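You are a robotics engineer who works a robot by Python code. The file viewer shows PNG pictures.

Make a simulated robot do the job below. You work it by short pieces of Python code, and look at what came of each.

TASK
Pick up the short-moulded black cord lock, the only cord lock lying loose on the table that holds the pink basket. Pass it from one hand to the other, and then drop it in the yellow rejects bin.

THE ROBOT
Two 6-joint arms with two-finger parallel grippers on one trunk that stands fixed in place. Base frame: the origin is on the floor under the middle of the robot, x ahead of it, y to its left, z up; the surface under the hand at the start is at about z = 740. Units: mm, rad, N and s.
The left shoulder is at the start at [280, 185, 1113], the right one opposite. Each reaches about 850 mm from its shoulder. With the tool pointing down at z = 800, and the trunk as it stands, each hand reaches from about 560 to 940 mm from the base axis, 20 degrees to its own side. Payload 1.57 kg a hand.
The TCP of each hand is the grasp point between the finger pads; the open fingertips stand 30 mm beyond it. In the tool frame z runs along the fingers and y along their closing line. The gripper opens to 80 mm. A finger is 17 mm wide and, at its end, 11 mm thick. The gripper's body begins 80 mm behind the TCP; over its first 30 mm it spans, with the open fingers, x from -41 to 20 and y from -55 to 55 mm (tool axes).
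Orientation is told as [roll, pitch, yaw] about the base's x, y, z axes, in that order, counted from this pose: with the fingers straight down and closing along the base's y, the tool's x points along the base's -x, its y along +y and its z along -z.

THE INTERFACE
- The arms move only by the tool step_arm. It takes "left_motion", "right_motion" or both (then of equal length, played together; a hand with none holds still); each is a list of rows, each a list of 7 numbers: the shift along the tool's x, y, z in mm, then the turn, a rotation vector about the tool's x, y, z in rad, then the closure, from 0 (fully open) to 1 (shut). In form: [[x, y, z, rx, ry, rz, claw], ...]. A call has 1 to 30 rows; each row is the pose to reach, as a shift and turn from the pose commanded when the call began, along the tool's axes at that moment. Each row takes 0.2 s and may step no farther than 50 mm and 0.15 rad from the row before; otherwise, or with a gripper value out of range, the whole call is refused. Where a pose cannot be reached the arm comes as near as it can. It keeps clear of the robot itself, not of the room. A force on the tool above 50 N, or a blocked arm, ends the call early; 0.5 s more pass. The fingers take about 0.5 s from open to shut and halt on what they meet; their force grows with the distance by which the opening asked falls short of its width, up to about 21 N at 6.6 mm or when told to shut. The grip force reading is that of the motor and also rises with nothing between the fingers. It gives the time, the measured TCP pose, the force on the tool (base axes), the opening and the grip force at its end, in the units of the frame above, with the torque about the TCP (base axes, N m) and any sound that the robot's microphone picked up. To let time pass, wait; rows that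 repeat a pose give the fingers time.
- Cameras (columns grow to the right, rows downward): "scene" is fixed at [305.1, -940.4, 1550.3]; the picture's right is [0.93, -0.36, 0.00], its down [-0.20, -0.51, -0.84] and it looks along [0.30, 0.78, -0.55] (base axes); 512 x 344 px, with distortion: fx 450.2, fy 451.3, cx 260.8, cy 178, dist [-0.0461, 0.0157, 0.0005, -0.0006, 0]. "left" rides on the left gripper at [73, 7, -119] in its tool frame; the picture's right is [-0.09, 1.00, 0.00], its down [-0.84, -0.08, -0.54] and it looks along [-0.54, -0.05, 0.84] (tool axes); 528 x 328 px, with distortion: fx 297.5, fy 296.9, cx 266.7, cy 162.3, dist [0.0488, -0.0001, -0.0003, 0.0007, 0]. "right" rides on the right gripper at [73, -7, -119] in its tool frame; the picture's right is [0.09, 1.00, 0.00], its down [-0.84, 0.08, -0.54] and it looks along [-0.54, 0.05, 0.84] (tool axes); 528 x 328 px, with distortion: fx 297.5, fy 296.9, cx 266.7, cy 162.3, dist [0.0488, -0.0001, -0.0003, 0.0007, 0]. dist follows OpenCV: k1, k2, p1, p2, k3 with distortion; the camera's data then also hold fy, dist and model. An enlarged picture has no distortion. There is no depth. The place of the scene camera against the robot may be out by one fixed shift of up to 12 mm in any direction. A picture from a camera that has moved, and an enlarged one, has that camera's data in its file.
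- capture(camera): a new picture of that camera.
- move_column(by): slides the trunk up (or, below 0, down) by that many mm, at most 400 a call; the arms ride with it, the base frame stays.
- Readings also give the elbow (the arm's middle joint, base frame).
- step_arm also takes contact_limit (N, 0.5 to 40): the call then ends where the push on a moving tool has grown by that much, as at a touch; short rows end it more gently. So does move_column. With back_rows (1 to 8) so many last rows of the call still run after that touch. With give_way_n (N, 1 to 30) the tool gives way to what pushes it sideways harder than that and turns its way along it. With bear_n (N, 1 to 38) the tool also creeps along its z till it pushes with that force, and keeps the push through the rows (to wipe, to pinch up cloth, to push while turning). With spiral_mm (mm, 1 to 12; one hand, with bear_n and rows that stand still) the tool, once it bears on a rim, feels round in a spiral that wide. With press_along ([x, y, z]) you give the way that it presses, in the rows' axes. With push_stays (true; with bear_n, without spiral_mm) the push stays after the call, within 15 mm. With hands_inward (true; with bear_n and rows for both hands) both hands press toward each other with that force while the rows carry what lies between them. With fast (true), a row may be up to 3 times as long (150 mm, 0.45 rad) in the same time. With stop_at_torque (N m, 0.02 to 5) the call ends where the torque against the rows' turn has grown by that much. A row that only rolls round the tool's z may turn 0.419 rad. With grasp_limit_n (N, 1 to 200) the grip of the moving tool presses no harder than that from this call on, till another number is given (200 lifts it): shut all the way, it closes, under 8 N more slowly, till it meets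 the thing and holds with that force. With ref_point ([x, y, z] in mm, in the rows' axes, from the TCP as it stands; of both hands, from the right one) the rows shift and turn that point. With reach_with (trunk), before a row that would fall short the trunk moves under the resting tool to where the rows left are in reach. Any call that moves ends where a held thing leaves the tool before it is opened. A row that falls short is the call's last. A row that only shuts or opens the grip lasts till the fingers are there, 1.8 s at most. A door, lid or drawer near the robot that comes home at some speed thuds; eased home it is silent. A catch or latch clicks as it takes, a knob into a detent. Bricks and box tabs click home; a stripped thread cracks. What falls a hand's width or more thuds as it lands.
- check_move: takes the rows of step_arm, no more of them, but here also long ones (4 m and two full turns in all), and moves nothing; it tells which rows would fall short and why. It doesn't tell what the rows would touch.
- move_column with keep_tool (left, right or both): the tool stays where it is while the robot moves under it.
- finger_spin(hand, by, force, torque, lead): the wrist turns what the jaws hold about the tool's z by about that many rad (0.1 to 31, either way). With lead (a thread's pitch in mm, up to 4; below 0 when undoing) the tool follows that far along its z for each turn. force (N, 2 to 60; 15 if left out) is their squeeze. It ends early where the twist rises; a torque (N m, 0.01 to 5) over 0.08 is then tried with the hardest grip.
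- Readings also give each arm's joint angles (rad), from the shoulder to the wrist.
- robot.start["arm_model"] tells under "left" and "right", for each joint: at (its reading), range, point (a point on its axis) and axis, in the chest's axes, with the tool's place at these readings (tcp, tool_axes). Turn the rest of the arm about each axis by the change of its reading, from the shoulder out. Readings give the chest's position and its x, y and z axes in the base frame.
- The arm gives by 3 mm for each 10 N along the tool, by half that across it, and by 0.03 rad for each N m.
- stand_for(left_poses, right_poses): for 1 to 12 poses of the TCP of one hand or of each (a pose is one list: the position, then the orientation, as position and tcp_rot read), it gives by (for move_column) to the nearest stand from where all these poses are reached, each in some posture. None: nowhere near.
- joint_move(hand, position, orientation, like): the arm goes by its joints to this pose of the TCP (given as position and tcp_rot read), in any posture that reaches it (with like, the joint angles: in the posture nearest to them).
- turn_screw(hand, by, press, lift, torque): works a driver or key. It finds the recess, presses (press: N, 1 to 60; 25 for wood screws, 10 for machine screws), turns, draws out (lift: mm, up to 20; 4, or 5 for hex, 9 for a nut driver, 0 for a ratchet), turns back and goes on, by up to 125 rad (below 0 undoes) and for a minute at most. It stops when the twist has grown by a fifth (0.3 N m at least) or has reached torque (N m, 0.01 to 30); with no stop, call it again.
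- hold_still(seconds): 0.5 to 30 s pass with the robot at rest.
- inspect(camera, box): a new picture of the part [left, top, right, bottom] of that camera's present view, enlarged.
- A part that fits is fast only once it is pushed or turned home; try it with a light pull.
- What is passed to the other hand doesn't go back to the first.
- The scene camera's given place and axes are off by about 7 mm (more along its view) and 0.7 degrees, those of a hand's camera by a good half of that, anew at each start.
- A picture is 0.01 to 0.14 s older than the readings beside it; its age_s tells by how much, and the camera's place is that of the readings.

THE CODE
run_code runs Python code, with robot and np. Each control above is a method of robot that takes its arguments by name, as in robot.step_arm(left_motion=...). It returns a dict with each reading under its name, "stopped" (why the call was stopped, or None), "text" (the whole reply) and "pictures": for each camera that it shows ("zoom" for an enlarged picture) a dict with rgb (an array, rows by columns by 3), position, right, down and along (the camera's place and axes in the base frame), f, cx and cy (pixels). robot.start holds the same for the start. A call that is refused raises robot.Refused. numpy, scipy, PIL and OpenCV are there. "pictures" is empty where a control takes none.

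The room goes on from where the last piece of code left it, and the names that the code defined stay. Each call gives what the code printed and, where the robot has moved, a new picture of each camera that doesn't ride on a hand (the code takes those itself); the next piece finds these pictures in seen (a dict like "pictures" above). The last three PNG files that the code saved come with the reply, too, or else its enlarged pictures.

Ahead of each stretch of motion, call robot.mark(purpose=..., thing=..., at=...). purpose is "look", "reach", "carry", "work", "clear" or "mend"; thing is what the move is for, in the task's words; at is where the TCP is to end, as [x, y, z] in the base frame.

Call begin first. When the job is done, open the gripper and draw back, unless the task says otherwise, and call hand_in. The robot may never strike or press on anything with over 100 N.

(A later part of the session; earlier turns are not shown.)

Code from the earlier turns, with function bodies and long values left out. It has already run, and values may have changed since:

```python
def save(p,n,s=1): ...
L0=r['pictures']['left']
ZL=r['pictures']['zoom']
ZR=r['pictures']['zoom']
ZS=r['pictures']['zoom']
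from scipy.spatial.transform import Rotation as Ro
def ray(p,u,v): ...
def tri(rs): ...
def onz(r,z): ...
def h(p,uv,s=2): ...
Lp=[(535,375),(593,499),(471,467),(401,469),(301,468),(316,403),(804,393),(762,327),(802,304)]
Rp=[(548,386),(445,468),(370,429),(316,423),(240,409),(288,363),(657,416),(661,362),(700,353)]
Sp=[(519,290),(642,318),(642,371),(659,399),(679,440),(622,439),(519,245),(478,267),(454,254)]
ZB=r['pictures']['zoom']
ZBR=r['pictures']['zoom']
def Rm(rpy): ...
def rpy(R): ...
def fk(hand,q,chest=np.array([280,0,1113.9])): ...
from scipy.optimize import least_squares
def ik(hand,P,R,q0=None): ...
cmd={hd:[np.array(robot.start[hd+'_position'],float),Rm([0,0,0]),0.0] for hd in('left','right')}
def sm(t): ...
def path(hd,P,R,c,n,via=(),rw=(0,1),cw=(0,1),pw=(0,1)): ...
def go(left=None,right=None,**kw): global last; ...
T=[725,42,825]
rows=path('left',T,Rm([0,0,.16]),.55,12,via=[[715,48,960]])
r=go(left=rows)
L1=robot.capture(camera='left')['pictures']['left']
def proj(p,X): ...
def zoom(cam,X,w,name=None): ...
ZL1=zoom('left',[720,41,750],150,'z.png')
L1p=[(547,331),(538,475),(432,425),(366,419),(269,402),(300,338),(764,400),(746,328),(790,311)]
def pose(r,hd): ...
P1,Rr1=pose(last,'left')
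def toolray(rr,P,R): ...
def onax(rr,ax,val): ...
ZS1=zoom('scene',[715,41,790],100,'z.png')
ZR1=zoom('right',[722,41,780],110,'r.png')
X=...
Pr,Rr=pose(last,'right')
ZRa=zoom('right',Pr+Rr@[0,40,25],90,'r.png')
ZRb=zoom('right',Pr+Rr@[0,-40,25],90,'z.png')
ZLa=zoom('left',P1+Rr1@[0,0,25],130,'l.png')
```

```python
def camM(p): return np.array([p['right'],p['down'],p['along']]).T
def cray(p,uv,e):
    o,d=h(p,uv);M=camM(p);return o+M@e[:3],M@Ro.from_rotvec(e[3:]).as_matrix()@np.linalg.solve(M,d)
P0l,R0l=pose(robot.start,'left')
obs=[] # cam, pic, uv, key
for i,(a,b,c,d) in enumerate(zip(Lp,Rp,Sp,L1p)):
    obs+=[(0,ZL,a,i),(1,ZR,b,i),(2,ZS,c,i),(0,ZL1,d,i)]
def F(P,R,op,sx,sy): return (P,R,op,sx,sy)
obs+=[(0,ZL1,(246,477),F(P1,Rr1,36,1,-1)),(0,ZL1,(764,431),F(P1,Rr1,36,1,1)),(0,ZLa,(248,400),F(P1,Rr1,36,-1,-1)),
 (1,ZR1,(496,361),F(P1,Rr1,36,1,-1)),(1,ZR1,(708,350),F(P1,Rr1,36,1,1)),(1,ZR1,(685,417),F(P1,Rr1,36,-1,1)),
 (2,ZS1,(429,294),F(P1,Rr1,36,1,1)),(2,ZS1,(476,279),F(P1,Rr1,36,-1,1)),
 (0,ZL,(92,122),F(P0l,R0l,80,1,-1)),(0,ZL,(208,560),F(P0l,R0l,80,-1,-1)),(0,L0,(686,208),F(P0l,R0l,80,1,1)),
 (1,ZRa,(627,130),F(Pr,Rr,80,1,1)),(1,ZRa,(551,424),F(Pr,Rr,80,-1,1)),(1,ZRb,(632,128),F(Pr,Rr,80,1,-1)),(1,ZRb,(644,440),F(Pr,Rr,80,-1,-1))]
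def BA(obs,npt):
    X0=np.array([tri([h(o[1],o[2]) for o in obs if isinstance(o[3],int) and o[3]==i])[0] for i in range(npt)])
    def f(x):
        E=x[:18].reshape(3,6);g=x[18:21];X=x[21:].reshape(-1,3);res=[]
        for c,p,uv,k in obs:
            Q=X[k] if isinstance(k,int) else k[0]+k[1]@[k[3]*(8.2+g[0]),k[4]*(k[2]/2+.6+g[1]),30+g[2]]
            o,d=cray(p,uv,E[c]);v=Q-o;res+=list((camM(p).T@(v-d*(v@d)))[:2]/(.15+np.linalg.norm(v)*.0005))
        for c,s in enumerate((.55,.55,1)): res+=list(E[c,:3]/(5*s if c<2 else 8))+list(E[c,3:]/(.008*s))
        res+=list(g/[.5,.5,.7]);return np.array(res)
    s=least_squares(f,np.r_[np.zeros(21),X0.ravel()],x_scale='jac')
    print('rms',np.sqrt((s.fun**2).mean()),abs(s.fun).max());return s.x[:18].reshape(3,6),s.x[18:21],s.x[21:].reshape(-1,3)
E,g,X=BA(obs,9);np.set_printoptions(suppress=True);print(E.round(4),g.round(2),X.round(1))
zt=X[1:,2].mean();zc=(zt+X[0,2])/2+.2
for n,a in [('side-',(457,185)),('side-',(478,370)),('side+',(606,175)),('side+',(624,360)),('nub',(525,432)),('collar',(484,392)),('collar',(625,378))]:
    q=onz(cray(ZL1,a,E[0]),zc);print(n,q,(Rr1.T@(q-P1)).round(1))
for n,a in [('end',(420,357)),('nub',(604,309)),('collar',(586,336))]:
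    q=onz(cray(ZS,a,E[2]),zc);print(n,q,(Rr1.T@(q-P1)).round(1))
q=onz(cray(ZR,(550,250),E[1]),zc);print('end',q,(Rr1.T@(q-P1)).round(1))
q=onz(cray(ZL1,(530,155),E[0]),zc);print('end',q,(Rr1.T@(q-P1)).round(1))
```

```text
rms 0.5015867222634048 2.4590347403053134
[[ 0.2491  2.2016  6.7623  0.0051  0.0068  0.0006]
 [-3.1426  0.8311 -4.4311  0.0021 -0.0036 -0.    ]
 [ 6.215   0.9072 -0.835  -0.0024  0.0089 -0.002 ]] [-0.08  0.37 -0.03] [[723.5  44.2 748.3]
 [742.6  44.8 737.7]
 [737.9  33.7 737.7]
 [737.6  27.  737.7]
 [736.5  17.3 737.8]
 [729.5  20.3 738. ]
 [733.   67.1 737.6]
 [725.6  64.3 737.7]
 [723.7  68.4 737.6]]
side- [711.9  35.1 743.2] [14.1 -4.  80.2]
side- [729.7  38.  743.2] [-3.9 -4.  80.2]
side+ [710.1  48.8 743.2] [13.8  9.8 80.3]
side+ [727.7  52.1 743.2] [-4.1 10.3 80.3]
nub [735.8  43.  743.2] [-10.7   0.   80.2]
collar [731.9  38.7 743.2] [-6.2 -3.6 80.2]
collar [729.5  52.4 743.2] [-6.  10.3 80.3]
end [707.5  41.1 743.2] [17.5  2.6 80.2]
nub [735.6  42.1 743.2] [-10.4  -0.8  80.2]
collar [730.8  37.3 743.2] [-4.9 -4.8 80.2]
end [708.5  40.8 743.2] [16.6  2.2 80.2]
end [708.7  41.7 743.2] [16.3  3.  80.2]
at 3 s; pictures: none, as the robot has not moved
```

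```python
Tm=P1+Rr1@[-4,3,45]   # wanted measured pose
off=cmd['left'][0]-P1
robot.mark(purpose='reach',thing='short-moulded black cord lock',at=[float(x) for x in Tm])
r=go(left=path('left',Tm+off,cmd['left'][1],.62,5))
P2,Rr2=pose(r,'left');print(Tm)
ZL2=zoom('left',[722,44,745],130,'l.png');ZR2=zoom('right',[722,44,748],70,'r.png');ZS2=zoom('scene',[712,44,752],60,'z.png')
```

```text
stopped None t 4.4 {}
left [728.4  45.8 780. ] [[729.4, 45.7, 778.7], [0.005, 0.002, 0.161], [0.7, 0.2, -0.2], 30.4, 0.0]
right [ 512.1 -301.8 1099.4] [[512.2, -301.8, 1099.3], [0.0, -0.001, 0.001], [0.8, -0.3, 0.1], 80.2, 0.1]
[728.73893337  44.71760584 778.41556244]
at 4 s; pictures: scene, l.png, r.png, z.png
```

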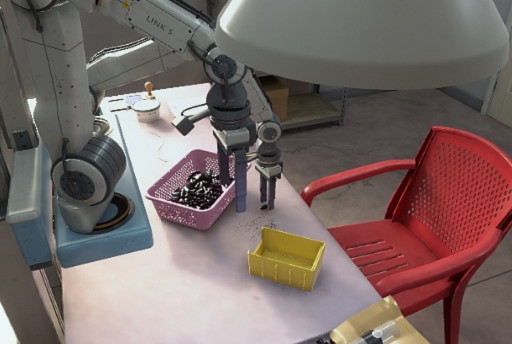

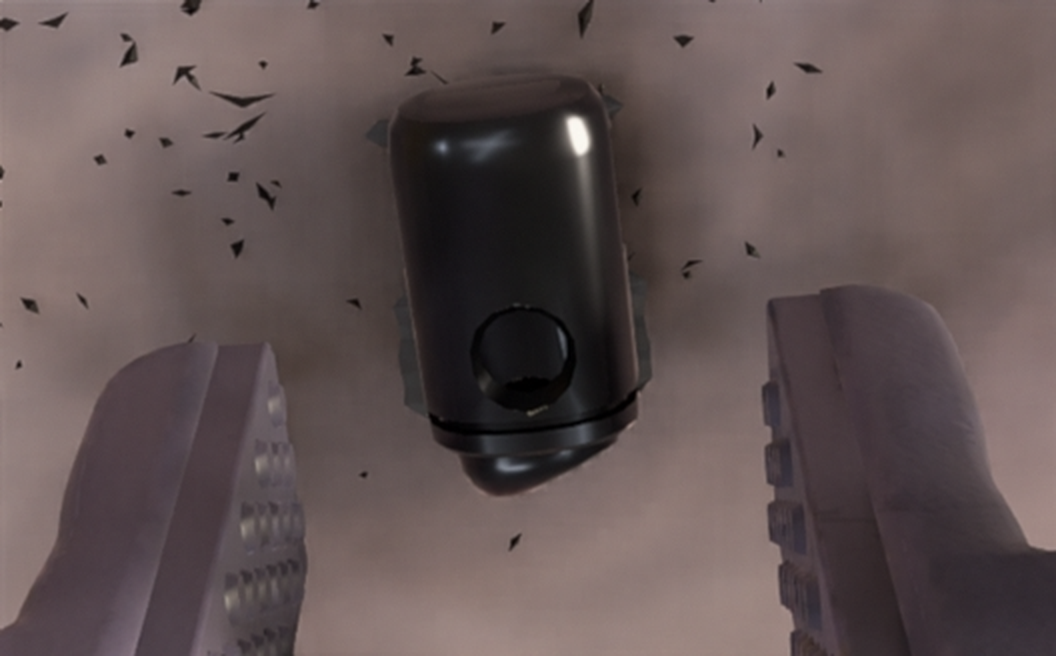

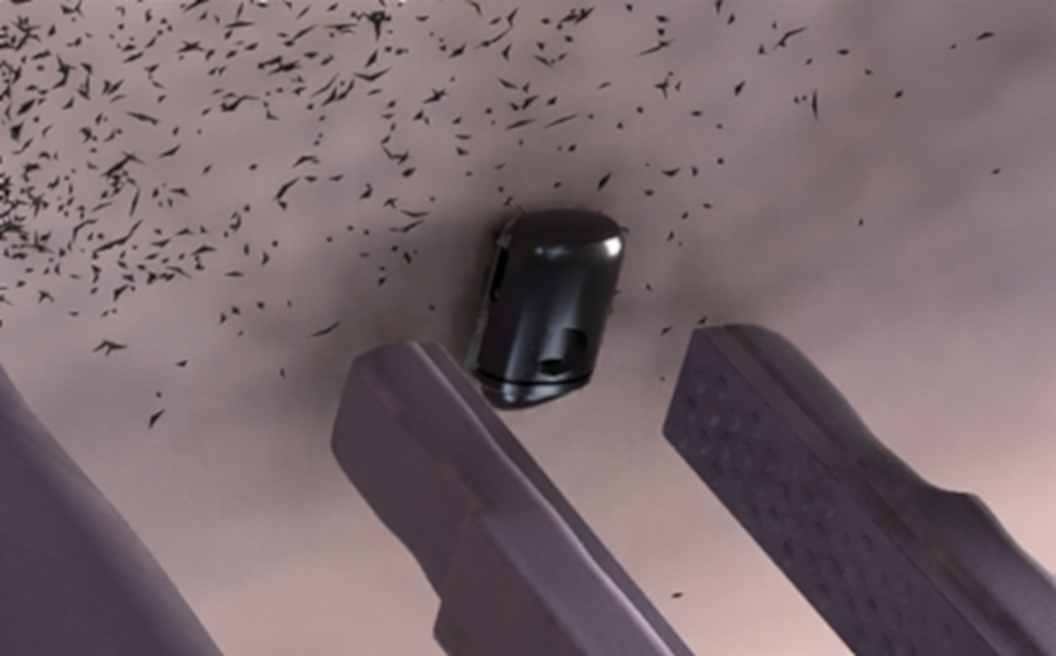

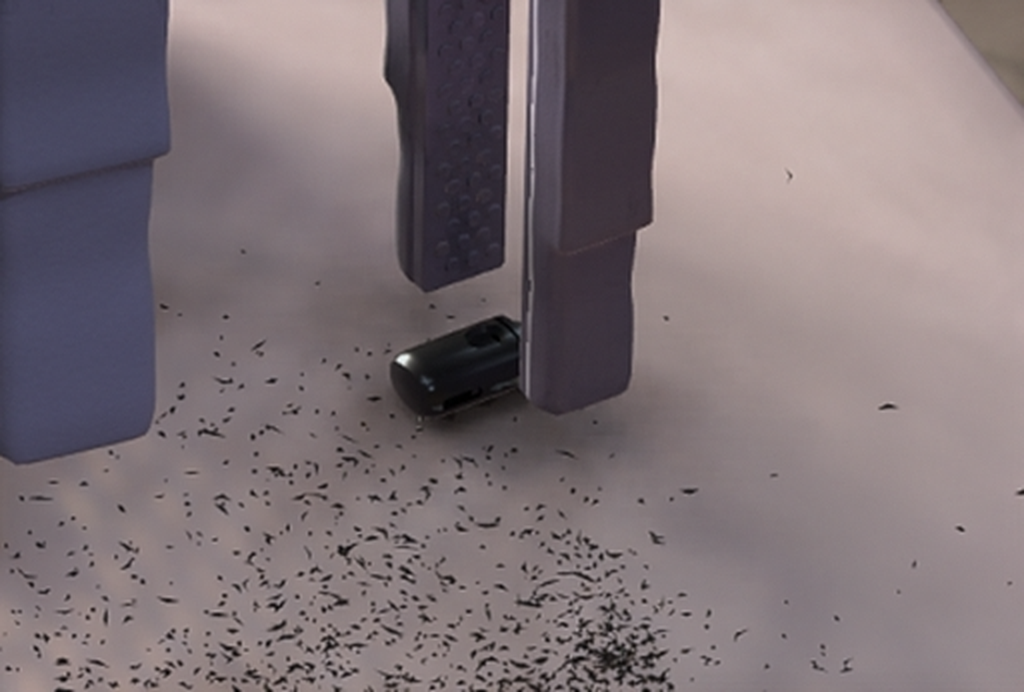

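```python
obs2=obs+[(0,ZL2,(523,357),0),(0,ZL2,(515,542),1),(0,ZL2,(364,474),2),(0,ZL2,(268,344),F(P2,Rr2,30.4,1,-1)),(0,ZL2,(769,299),F(P2,Rr2,30.4,1,1)),
(1,ZR2,(438,343),F(P2,Rr2,30.4,1,-1)),(1,ZR2,(696,329),F(P2,Rr2,30.4,1,1)),(1,ZR2,(663,432),F(P2,Rr2,30.4,-1,1)),
(2,ZS2,(426,293),F(P2,Rr2,30.4,1,1)),(2,ZS2,(503,266),F(P2,Rr2,30.4,-1,1))]
E,g,X=BA(obs2,9);print(E.round(4),g.round(2),X.round(1))
print(((X-P2)@Rr2).round(1)[:3])
zt=X[1:,2].mean();zc=(zt+X[0,2])/2+.2
for n,a in [('side-',(390,135)),('side-',(427,400)),('side+',(608,120)),('side+',(637,375)),('nub',(495,493)),('collar',(435,438)),('collar',(637,418)),('end',(492,97))]:
    q=onz(cray(ZL2,a,E[0]),zc);print(n,q,(Rr2.T@(q-P2)).round(1))
```

```text
rms 0.8943399381835715 2.9719937429149694
[[ 0.3784  1.4394  7.7473  0.002   0.0059  0.0042]
 [-3.4397  0.6307 -3.6039  0.0011 -0.0018  0.0003]
 [ 6.3804  2.245   3.0105 -0.0009  0.0088 -0.002 ]] [-0.24  0.18 -0.16] [[723.8  44.6 749.3]
 [742.7  45.1 738.9]
 [738.1  34.1 738.7]
 [737.4  27.2 738.6]
 [736.3  17.6 738.6]
 [729.4  20.6 738.8]
 [733.   67.  738.5]
 [725.6  64.3 738.6]
 [723.7  68.4 738.5]]
[[  5.6  -0.4  29.5]
 [-13.1  -2.9  39.8]
 [ -6.8 -13.   39.9]]
side- [712.1  35.6 744.2] [18.6 -7.4 34.5]
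side- [730.2  38.7 744.2] [ 0.3 -7.2 34.5]
side+ [710.2  49.3 744.2] [18.3  6.5 34.6]
side+ [727.5  52.7 744.2] [ 0.7  7.  34.5]
nub [736.9  43.7 744.2] [-7.2 -3.3 34.5]
collar [733.   39.4 744.2] [-2.6 -7.  34.5]
collar [730.7  52.9 744.2] [-2.5  6.7 34.5]
end [709.2  41.9 744.2] [20.5 -0.7 34.5]
at 4 s; pictures: none, as the robot has not moved
```

```python
robot.mark(purpose='reach',thing='short-moulded black cord lock',at=[729.4,45.4,770.0])
r=go(left=[[0,-.1,4.5,0,0,0,.66],[0,-.2,7.5,0,0,0,.69],[0,-.3,8.7,0,0,0,.72]],contact_limit=5)
if not r['stopped']:
    r=go(left=[[0,0,0,0,0,0,1.]],grasp_limit_n=12)
P3,Rr3=pose(r,'left')
ZL3=zoom('left',[722,44,745],130,'l.png');ZR3=zoom('right',[722,44,748],70,'r.png');ZS3=zoom('scene',[712,44,752],60,'z.png')
```

```text
stopped None t 5.4 {}
left [728.5  45.5 771.3] [[729.6, 45.1, 770.5], [0.005, 0.002, 0.161], [-0.6, -0.3, -0.3], 22.2, 0.1]
right [ 512.1 -301.8 1099.4] [[512.3, -301.8, 1099.3], [0.0, -0.001, 0.001], [0.4, 0.6, 0.7], 80.2, 0.0]
stopped None t 6.4 {}
left [728.5  45.5 771.3] [[729.4, 45.1, 770.1], [0.003, -0.002, 0.161], [0.5, 1.0, 0.0], 14.2, 11.6]
right [ 512.1 -301.8 1099.4] [[512.2, -301.8, 1099.3], [0.0, -0.001, 0.001], [-0.2, -0.5, 0.0], 80.2, 0.0]
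at 6 s; pictures: scene, l.png, r.png, z.png
```

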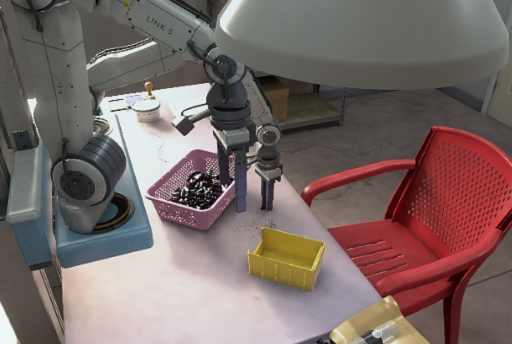

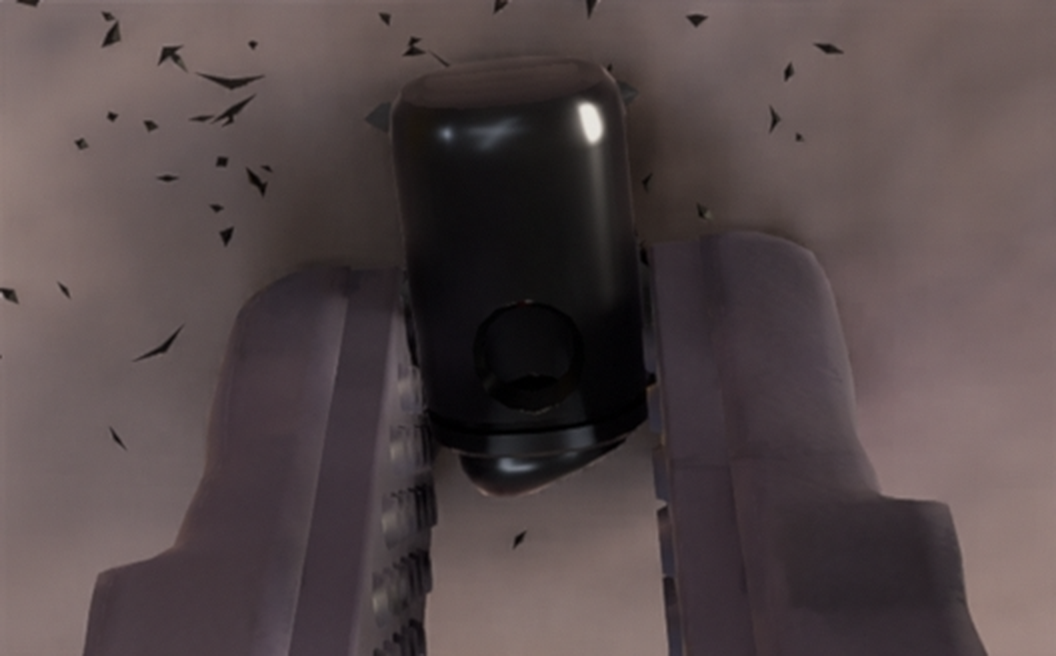

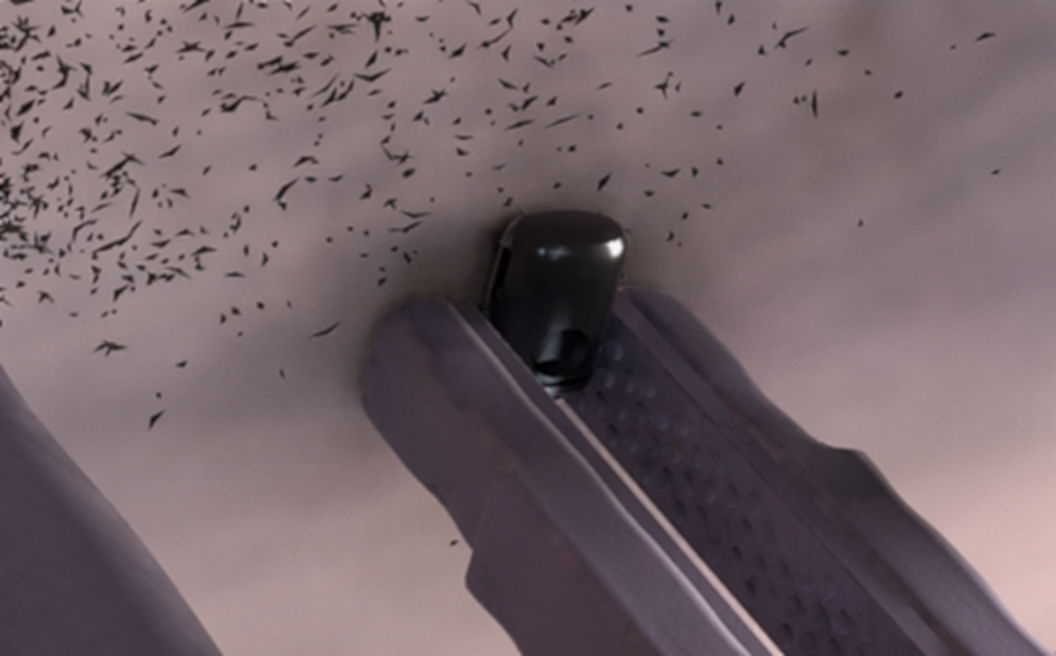

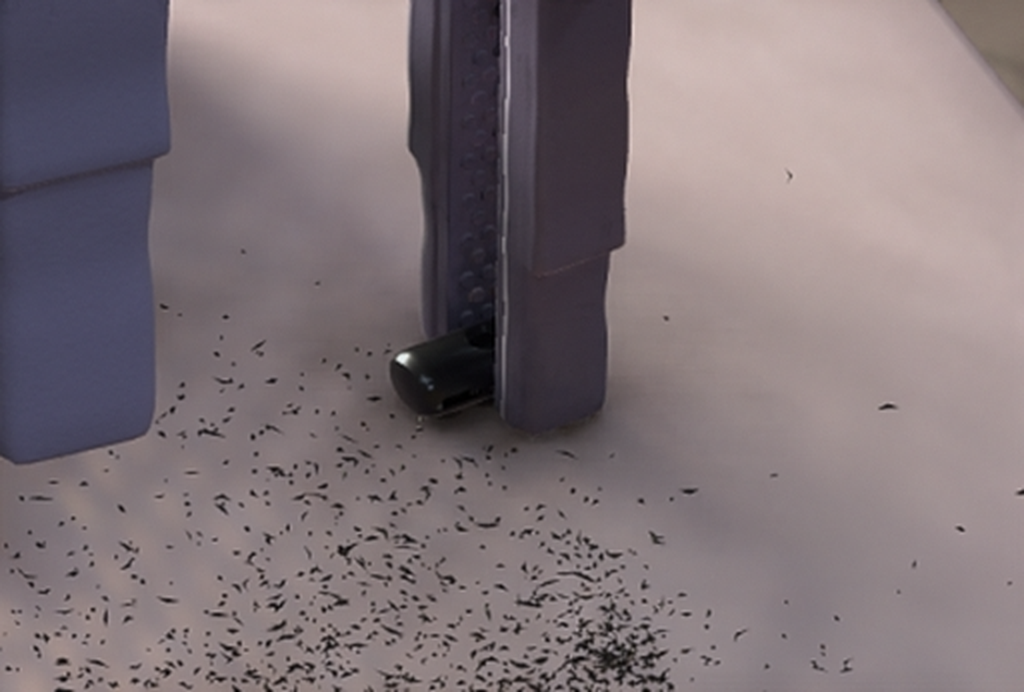

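```python
H=np.array([710,-20,875.]);RL=Rm([-np.pi/4,0,0]);RR=Rm([np.pi/4,0,0])
TL=H-RL@[0,0,25.9];TR=H+[-21,0,0]-RR@[0,0,60]
lr=path('left',TL,RL,1.,14,via=[[728.5,45.5,860]],rw=(.25,1))
rr=path('right',TR,RR,.62,14,via=[TR-RR@[0,0,90]])
print(robot.check_move(left_motion=lr,right_motion=rr)['text'])
robot.mark(purpose='carry',thing='short-moulded black cord lock',at=[float(x) for x in TL])
r=go(left=lr,right=rr)
P4,Rr4=pose(r,'left');Q4,Rq4=pose(r,'right');C=P4+Rr4@[10,0,25.9]
ZL4=zoom('left',C,170,'l.png');ZR4=zoom('right',C+[12,0,0],170,'r.png');ZS4=zoom('scene',C+[-10,0,8],70,'z.png')
```

```text
every row is in reach
stopped None t 9.8 {}
left [710.   -1.7 893.3] [[710.1, -1.8, 892.6], [-0.785, 0.001, 0.002], [0.5, 0.5, 0.3], 14.2, 12.0]
right [689.  -62.4 917.4] [[690.8, -63.1, 917.9], [0.786, -0.003, 0.0], [1.1, 0.8, 0.0], 29.9, 0.0]
at 10 s; pictures: scene, l.png, r.png, z.png
```

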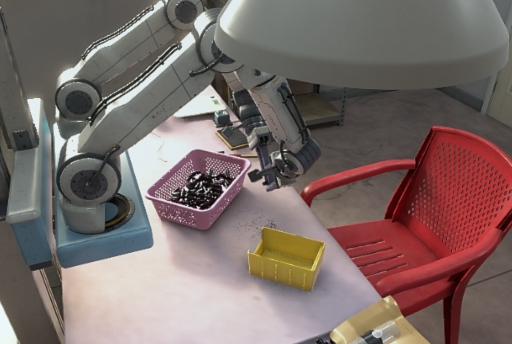

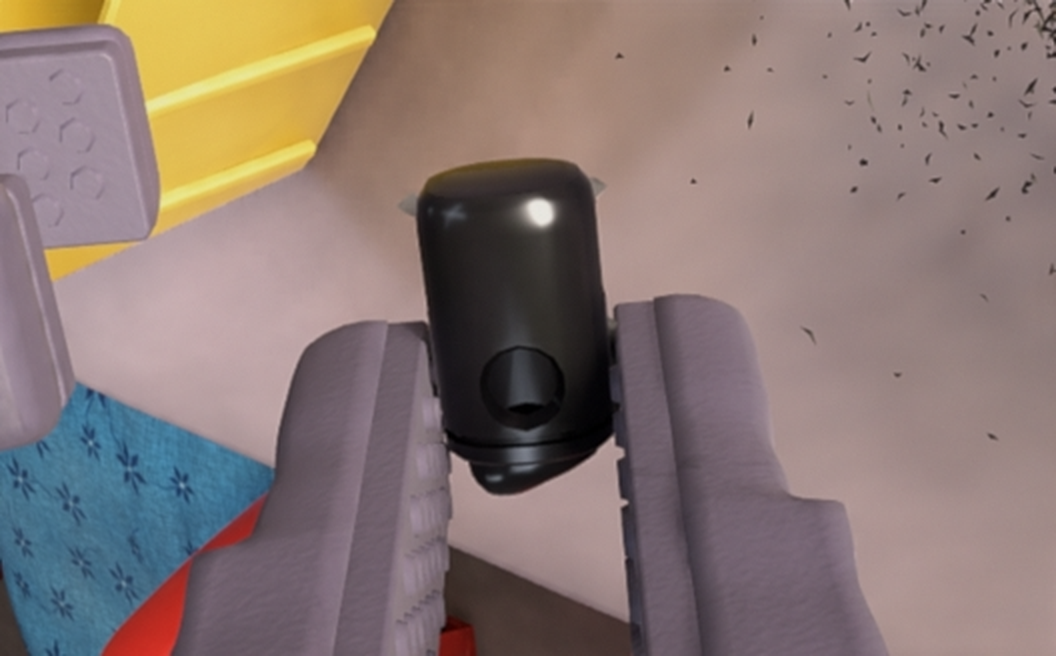

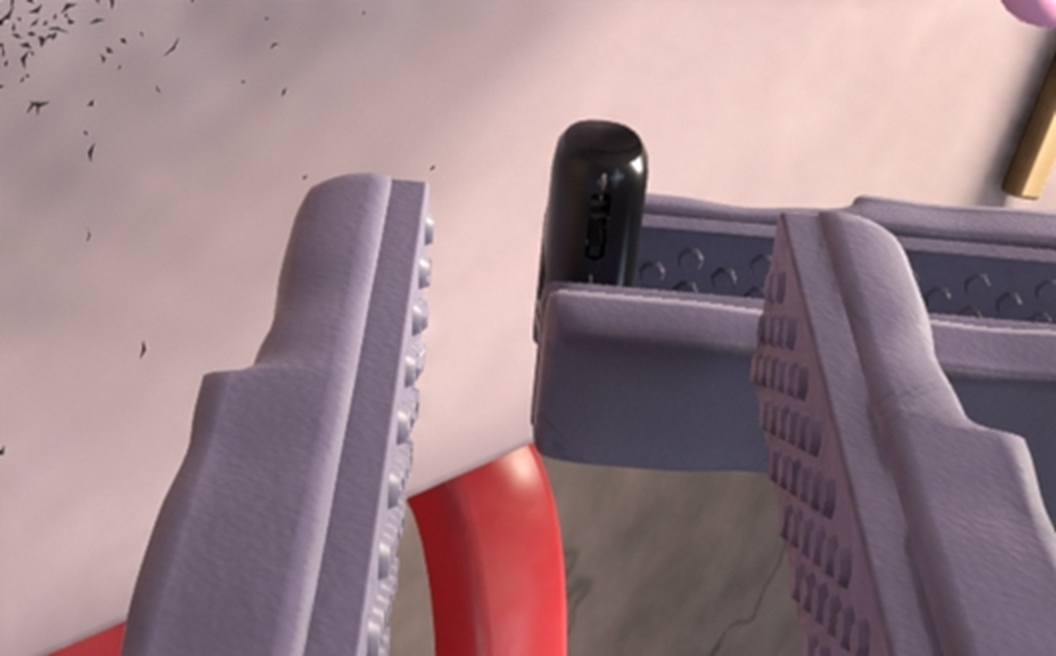

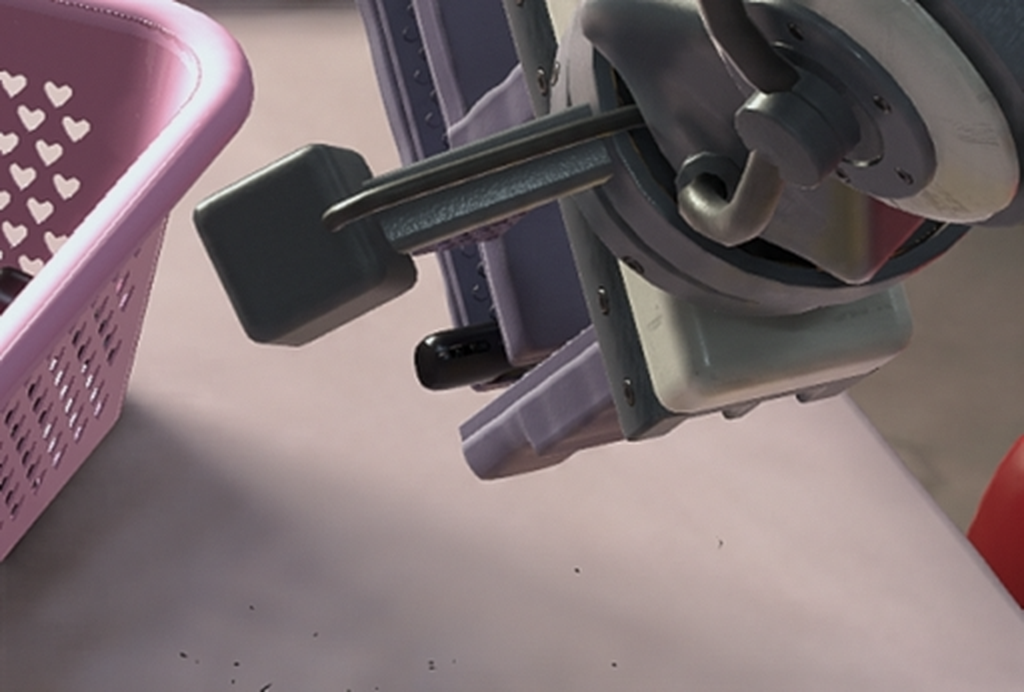

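```python
for n,a,b in [('R-y tip',(126,28),(429,183)),('R+y tip',(20,175),(780,214)),('R+y far',(77,392),(752,375)),('L-y tip',(427,322),(546,283)),('fin',(399,206),(604,183)),('end',(503,178),(600,142))]:
    Xp,e=tri([cray(ZL4,a,E[0]),cray(ZR4,b,E[1])]);print(n,Xp,e,'inL',(Rr4.T@(Xp-P4)).round(1),'inR',(Rq4.T@(Xp-Q4)).round(1))
print('kin: lock end in R',(Rq4.T@(P4+Rr4@[20.5,0,25.9]-Q4)).round(1),'L edge',(Rq4.T@(P4+Rr4@[8.5,0,25.9]-Q4)).round(1))
print('R -y far corner in L', onax(toolray(cray(ZL4,(150,240),E[0]),P4,Rr4),2,41.3), onax(toolray(cray(ZL4,(110,26),E[0]),P4,Rr4),2,44))
for a in [(547,215),(643,215)]: print('lock side in R',onax(toolray(cray(ZR4,a,E[1]),Q4,Rq4),2,61))
for a,y in [((700,297),-8),((1000,318),-8),((700,202),12),((830,210),12),((870,197),12),((1040,213),12)]: print('L finger edge',a,onax(toolray(cray(ZR4,a,E[1]),P4,Rr4),1,y))
```

```text
R-y tip [681.  -53.3 885.1] [1.2, 1.2] inL [ 29.2 -31.1  41.7] inR [  9.9 -16.3  30.1]
R+y tip [681.5 -32.  908.4] [0.1, 0.1] inL [ 28.7 -32.5  10.1] inR [ 9.3 15.3 28.7]
R+y far [698.1 -31.9 908.2] [0.2, 0.2] inL [ 12.1 -32.3  10.2] inR [-7.3 15.2 28.9]
L-y tip [702.7 -28.  877.4] [0.0, 0.0] inL [ 7.4 -7.8 29.3] inR [-11.8  -3.9  53.5]
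fin [690.8 -24.8 881.2] [0.1, 0.1] inL [19.3 -8.2 24.3] inR [ 0.1  1.1 53. ]
end [689.6 -19.3 875.1] [0.0, 0.0] inL [20.5  0.  24.7] inR [ 1.3  0.7 61.2]
kin: lock end in R [ 1.3 -0.5 61.2] L edge [-10.7  -0.5  61.3]
R -y far corner in L [ 12.3 -32.2  41.3] [ 30.2 -32.4  44. ]
lock side in R [-7.5 -4.2 61. ]
lock side in R [-6.5  6.1 61. ]
L finger edge (700, 297) [ 7.4 -8.  12.8]
L finger edge (1000, 318) [  7.9  -8.  -19.4]
L finger edge (700, 202) [ 9.4 12.  11.8]
L finger edge (830, 210) [ 9.8 12.  -3.2]
L finger edge (870, 197) [11.8 12.  -7.5]
L finger edge (1040, 213) [ 11.7  12.  -27.3]
at 10 s; pictures: none, as the robot has not moved
```

```python
d=np.array([-1.0,.8,41]);T=cmd['right'][0]+cmd['right'][1]@d
robot.mark(purpose='reach',thing='short-moulded black cord lock',at=[float(x) for x in Q4+Rq4@d])
r=go(right=path('right',T,RR,.72,6,cw=(.3,1)),contact_limit=3)
P5,Rr5=pose(r,'left');Q5,Rq5=pose(r,'right');C=P5+Rr5@[12,0,25.9]
print('kin: lock end in R',(Rq5.T@(P5+Rr5@[20.5,0,24.9]-Q5)).round(1),'L edge',(Rq5.T@(P5+Rr5@[8.5,0,24.9]-Q5)).round(1))
ZL5=zoom('left',C,170,'l.png');ZR5=zoom('right',C,170,'r.png');ZS5=zoom('scene',C+[-10,0,8],60,'z.png')
```

```text
stopped None t 12.2 {}
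left [710.   -1.7 893.3] [[710.0, -1.8, 892.5], [-0.785, 0.003, -0.001], [-0.1, 0.4, -0.7], 14.2, 11.3]
right [690.  -32.9 889. ] [[690.8, -33.8, 888.0], [0.786, -0.002, 0.002], [-0.3, -0.7, 0.2], 23.2, 0.0]
kin: lock end in R [ 1.4  1.  19.4] L edge [-10.6   0.9  19.4]
at 12 s; pictures: scene, l.png, r.png, z.png
```

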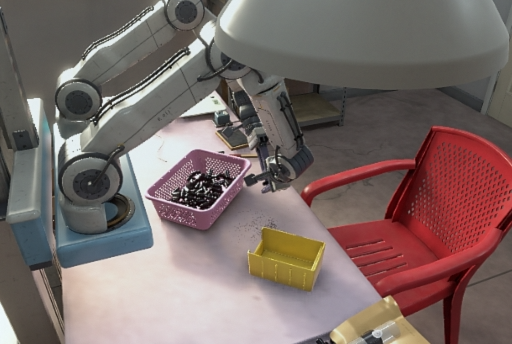

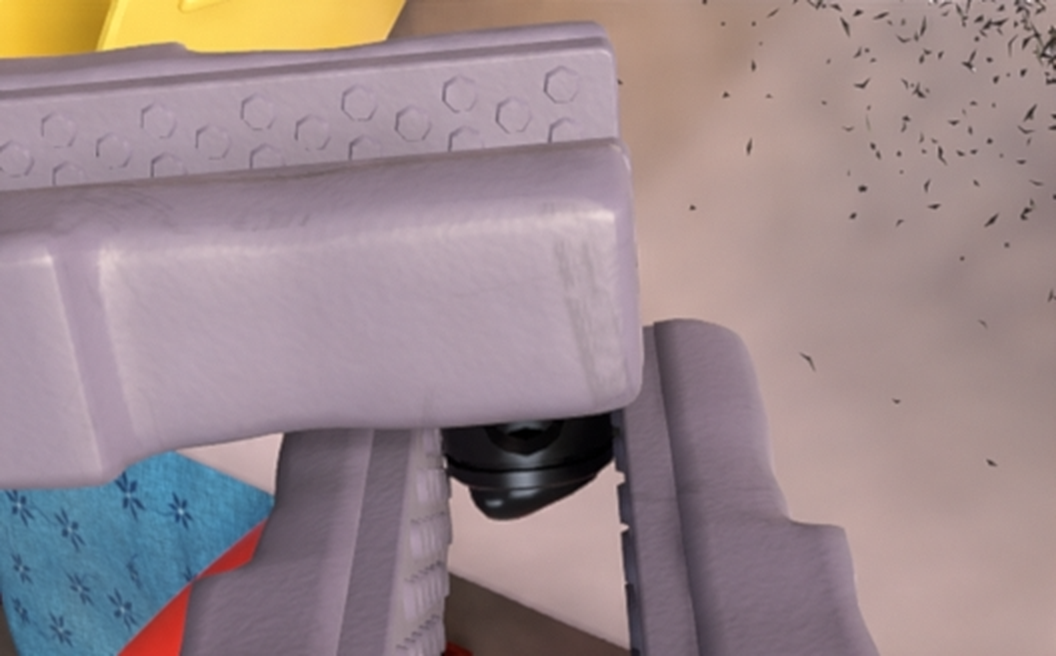

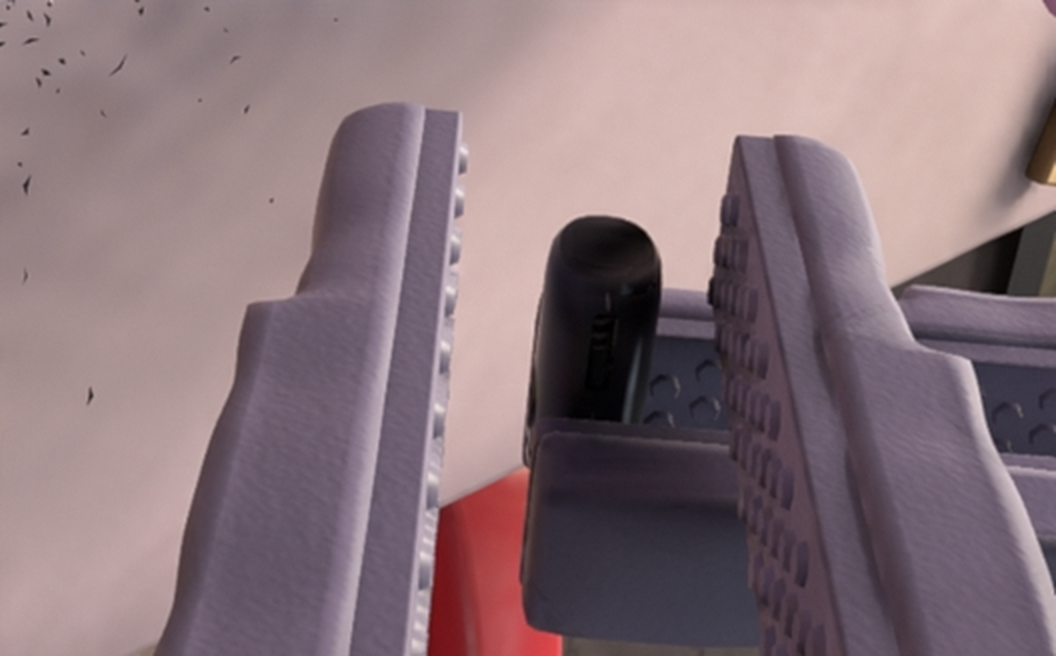

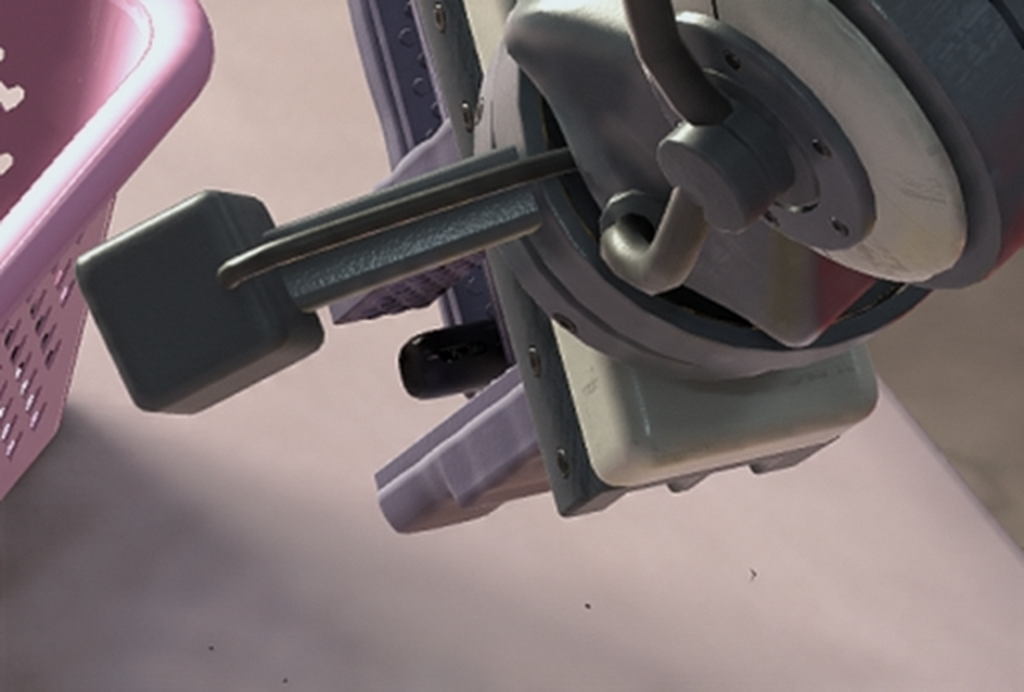

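```python
robot.mark(purpose='reach',thing='short-moulded black cord lock',at=[float(x) for x in Q5+Rq5@[-.6,1.2,0]])
r=go(right=[[-.6,1.2,0,0,0,0,.76],[-.6,1.2,0,0,0,0,1.]],grasp_limit_n=12)
ZL6=zoom('left',C,170,'l.png');ZR6=zoom('right',C,170,'r.png');ZS6=zoom('scene',C+[-10,0,8],60,'z.png')
```

```text
stopped None t 13.3 {}
left [710.   -1.7 893.3] [[710.0, -1.7, 892.7], [-0.786, 0.006, 0.002], [0.0, 1.1, 0.6], 14.2, 11.8]
right [690.6 -32.  889.8] [[690.3, -32.9, 889.3], [0.783, -0.002, 0.002], [-0.1, 0.2, 0.2], 9.9, 11.5]
at 13 s; pictures: scene, l.png, r.png, z.png
```

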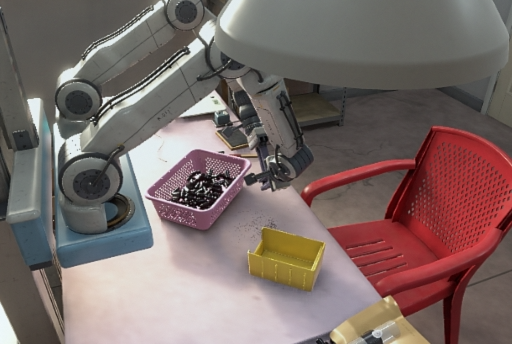

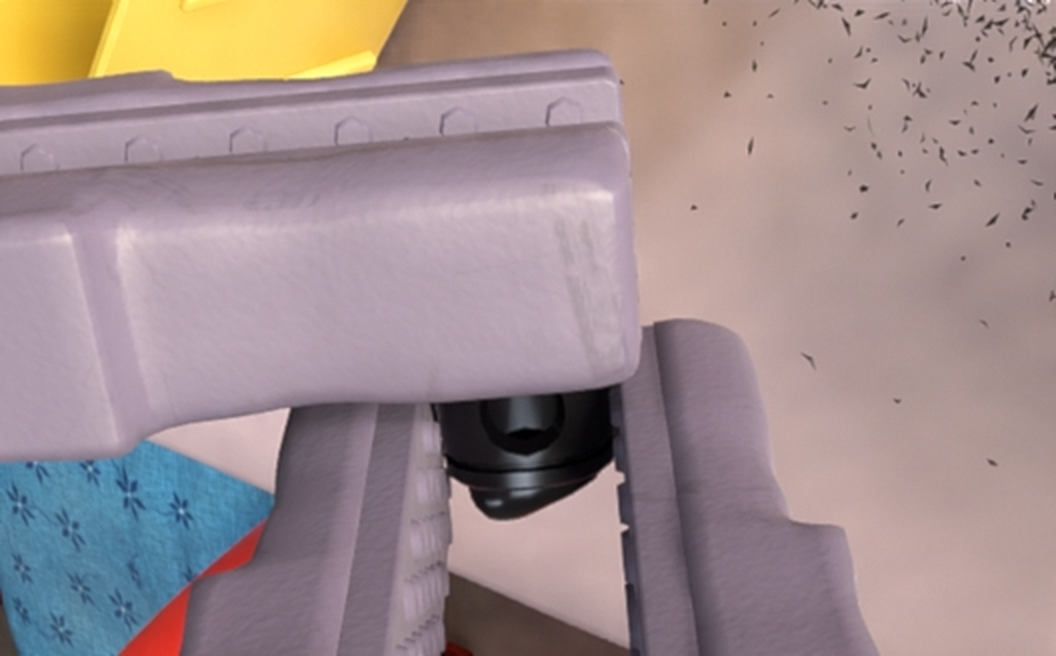

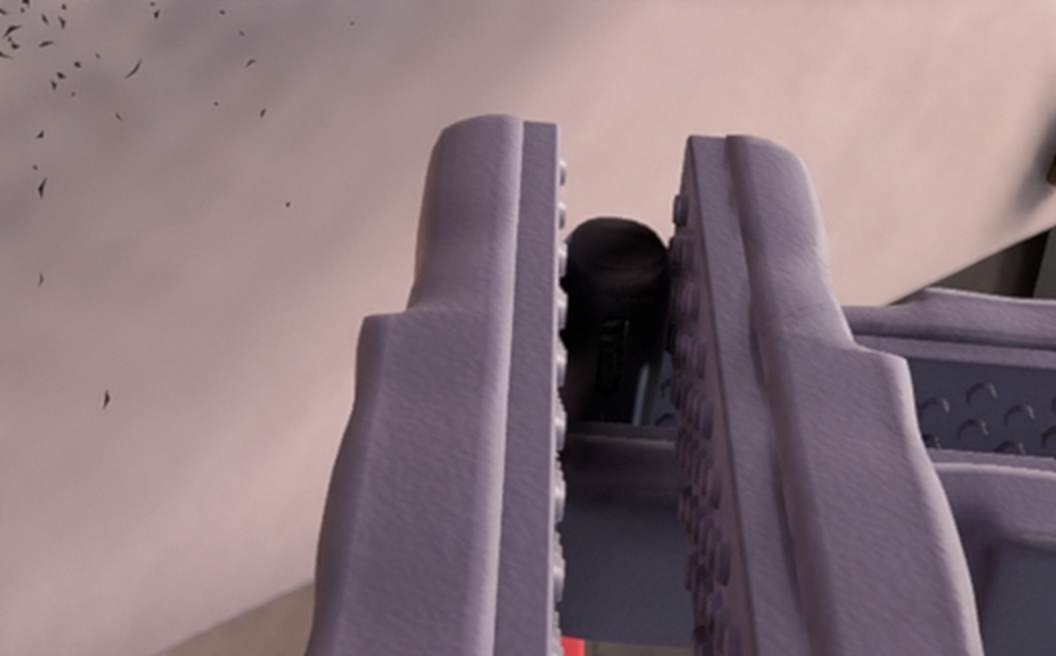

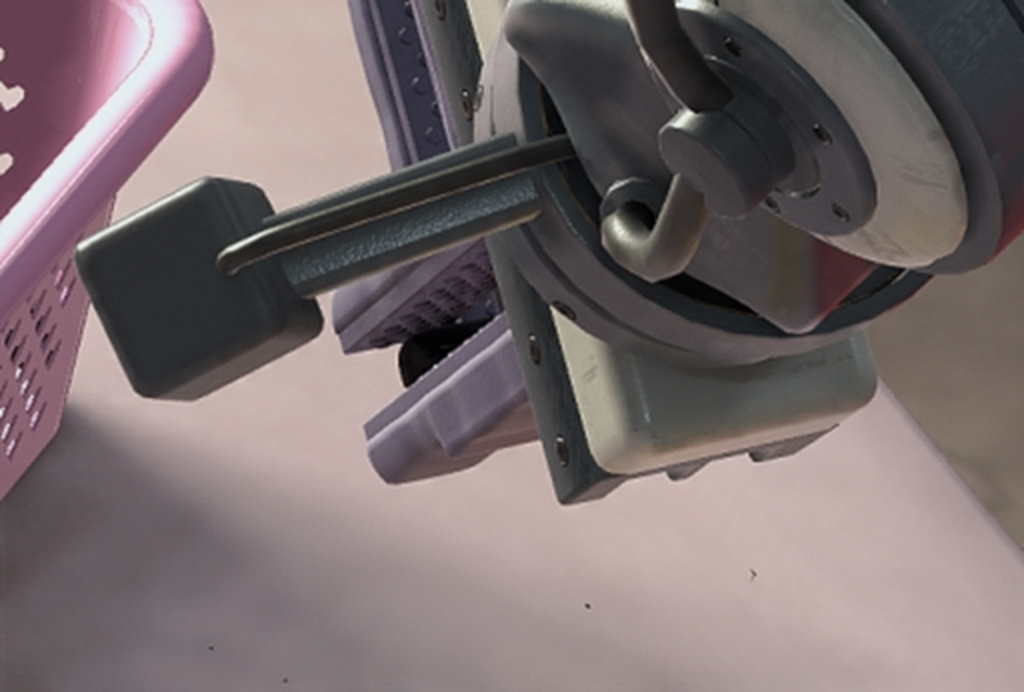

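```python
rows=[[0,0,0,0,0,0,.65]]+[[-8*sm(i/4),0,-130*sm(i/7),0,0,0,.65*(1-sm((i-2)/5))] for i in range(1,8)]
rows=[[float(x) for x in q] for q in rows]
robot.mark(purpose='clear',thing='short-moulded black cord lock',at=[float(x) for x in cmd['left'][0]+cmd['left'][1]@rows[-1][:3]])
r=go(left=rows)
ZR7=zoom('right',C,170,'r.png');L7=robot.capture(camera='left')['pictures']['left'];save(L7,'l.png',2)
cs=[]
for a,b in [((218,305),(610,125)),((745,452),(202,440)),((833,226),(394,615))]:
    q=tri([cray(ZB,a,E[2]),cray(ZBR,b,E[1])]);print('bin',q);cs.append(q[0])
print((cs[0]+cs[2])/2, onz(cray(ZB,(330,102),E[2]),cs[0][2]))
```

```text
stopped None t 15.7 {}
left [718.   90.2 985.2] [[718.9, 90.4, 984.0], [-0.785, 0.0, 0.004], [0.3, 1.1, 0.4], 80.1, 0.1]
right [690.6 -32.  889.8] [[690.4, -32.9, 889.1], [0.783, -0.002, 0.002], [0.4, 0.3, -0.1], 9.9, 11.6]
bin (array([ 583.5, -192.8,  812.4]), [0.3, 0.3])
bin (array([ 701.7, -300.1,  809.8]), [0.1, 0.1])
bin (array([ 768.4, -227.2,  811.3]), [0.9, 0.9])
[ 675.95 -210.    811.85] [ 649.  -118.4  812.4]
at 16 s; pictures: scene, r.png, l.png
```

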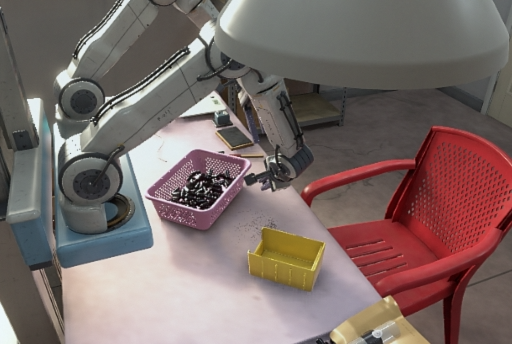

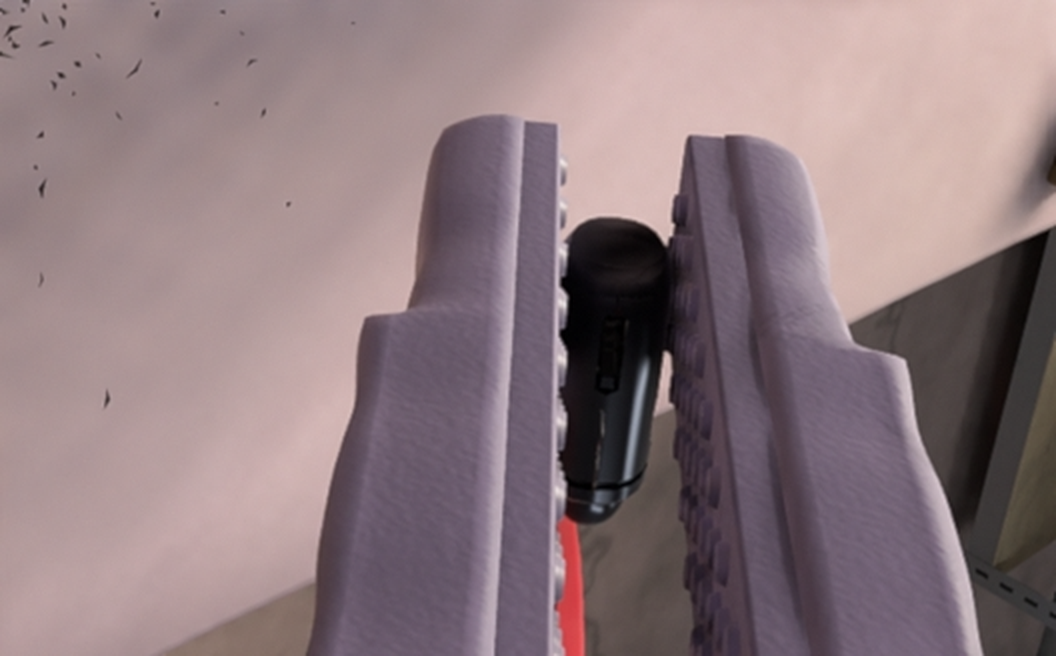

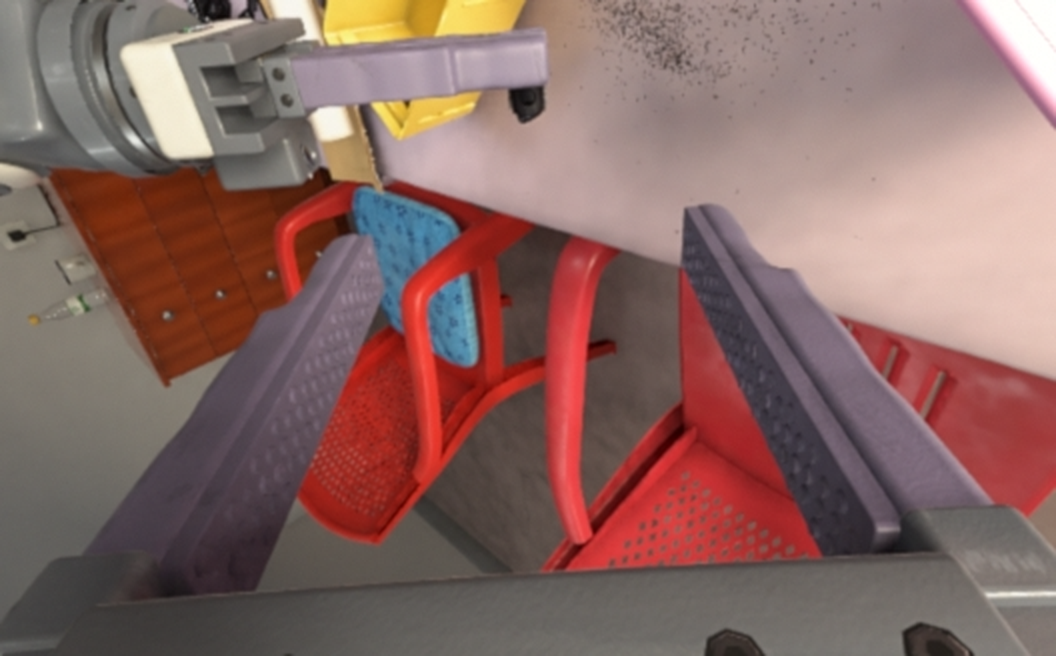

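```python
T=[666,-210,797]
rows=path('right',T,Rm([0,0,0]),1.,14,via=[[668,-205,905],[666,-210,895]],rw=(0,.75))
P0_,R0_,_=cmd['right']
n=np.array([66.7,72.9]);n/=np.linalg.norm(n);ok=True
for q in rows:
    tip=P0_+R0_@q[:3]+R0_@Ro.from_rotvec(q[3:6]).as_matrix()@[0,0,30];s=(tip[:2]-[676,-210])@n
    if tip[2]<835 and abs(s)>15: ok=False
    print(tip.round(),round(s))
print(ok,robot.check_move(right_motion=rows)['text'])
if ok:
    robot.mark(purpose='carry',thing='short-moulded black cord lock to the yellow rejects bin',at=T)
    r=go(right=rows)
    save(robot.capture(camera='right')['pictures']['right'],'r.png',2);zoom('scene',[666,-210,790],140,'z.png')
```

```text
[690. -19. 869.] 150
[687. -40. 869.] 133
[683. -69. 870.] 109
[ 679. -101.  870.] 83
[ 676. -132.  868.] 57
[ 672. -159.  864.] 35
[ 670. -180.  856.] 18
[ 668. -194.  846.] 6
[ 667. -203.  832.] -1
[ 666. -208.  815.] -5
[ 666. -210.  798.] -6
[ 666. -210.  782.] -7
[ 666. -210.  771.] -7
[ 666. -210.  767.] -7
True every row is in reach
stopped None t 19.0 {}
left [718.   90.2 985.2] [[718.9, 90.6, 984.1], [-0.785, 0.0, 0.004], [0.4, -0.4, 0.2], 80.1, 0.1]
right [ 666. -210.  797.] [[665.8, -210.7, 797.5], [0.003, -0.002, 0.0], [0.1, 0.2, 0.5], 9.9, 11.7]
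at 19 s; pictures: scene, r.png, z.png
```

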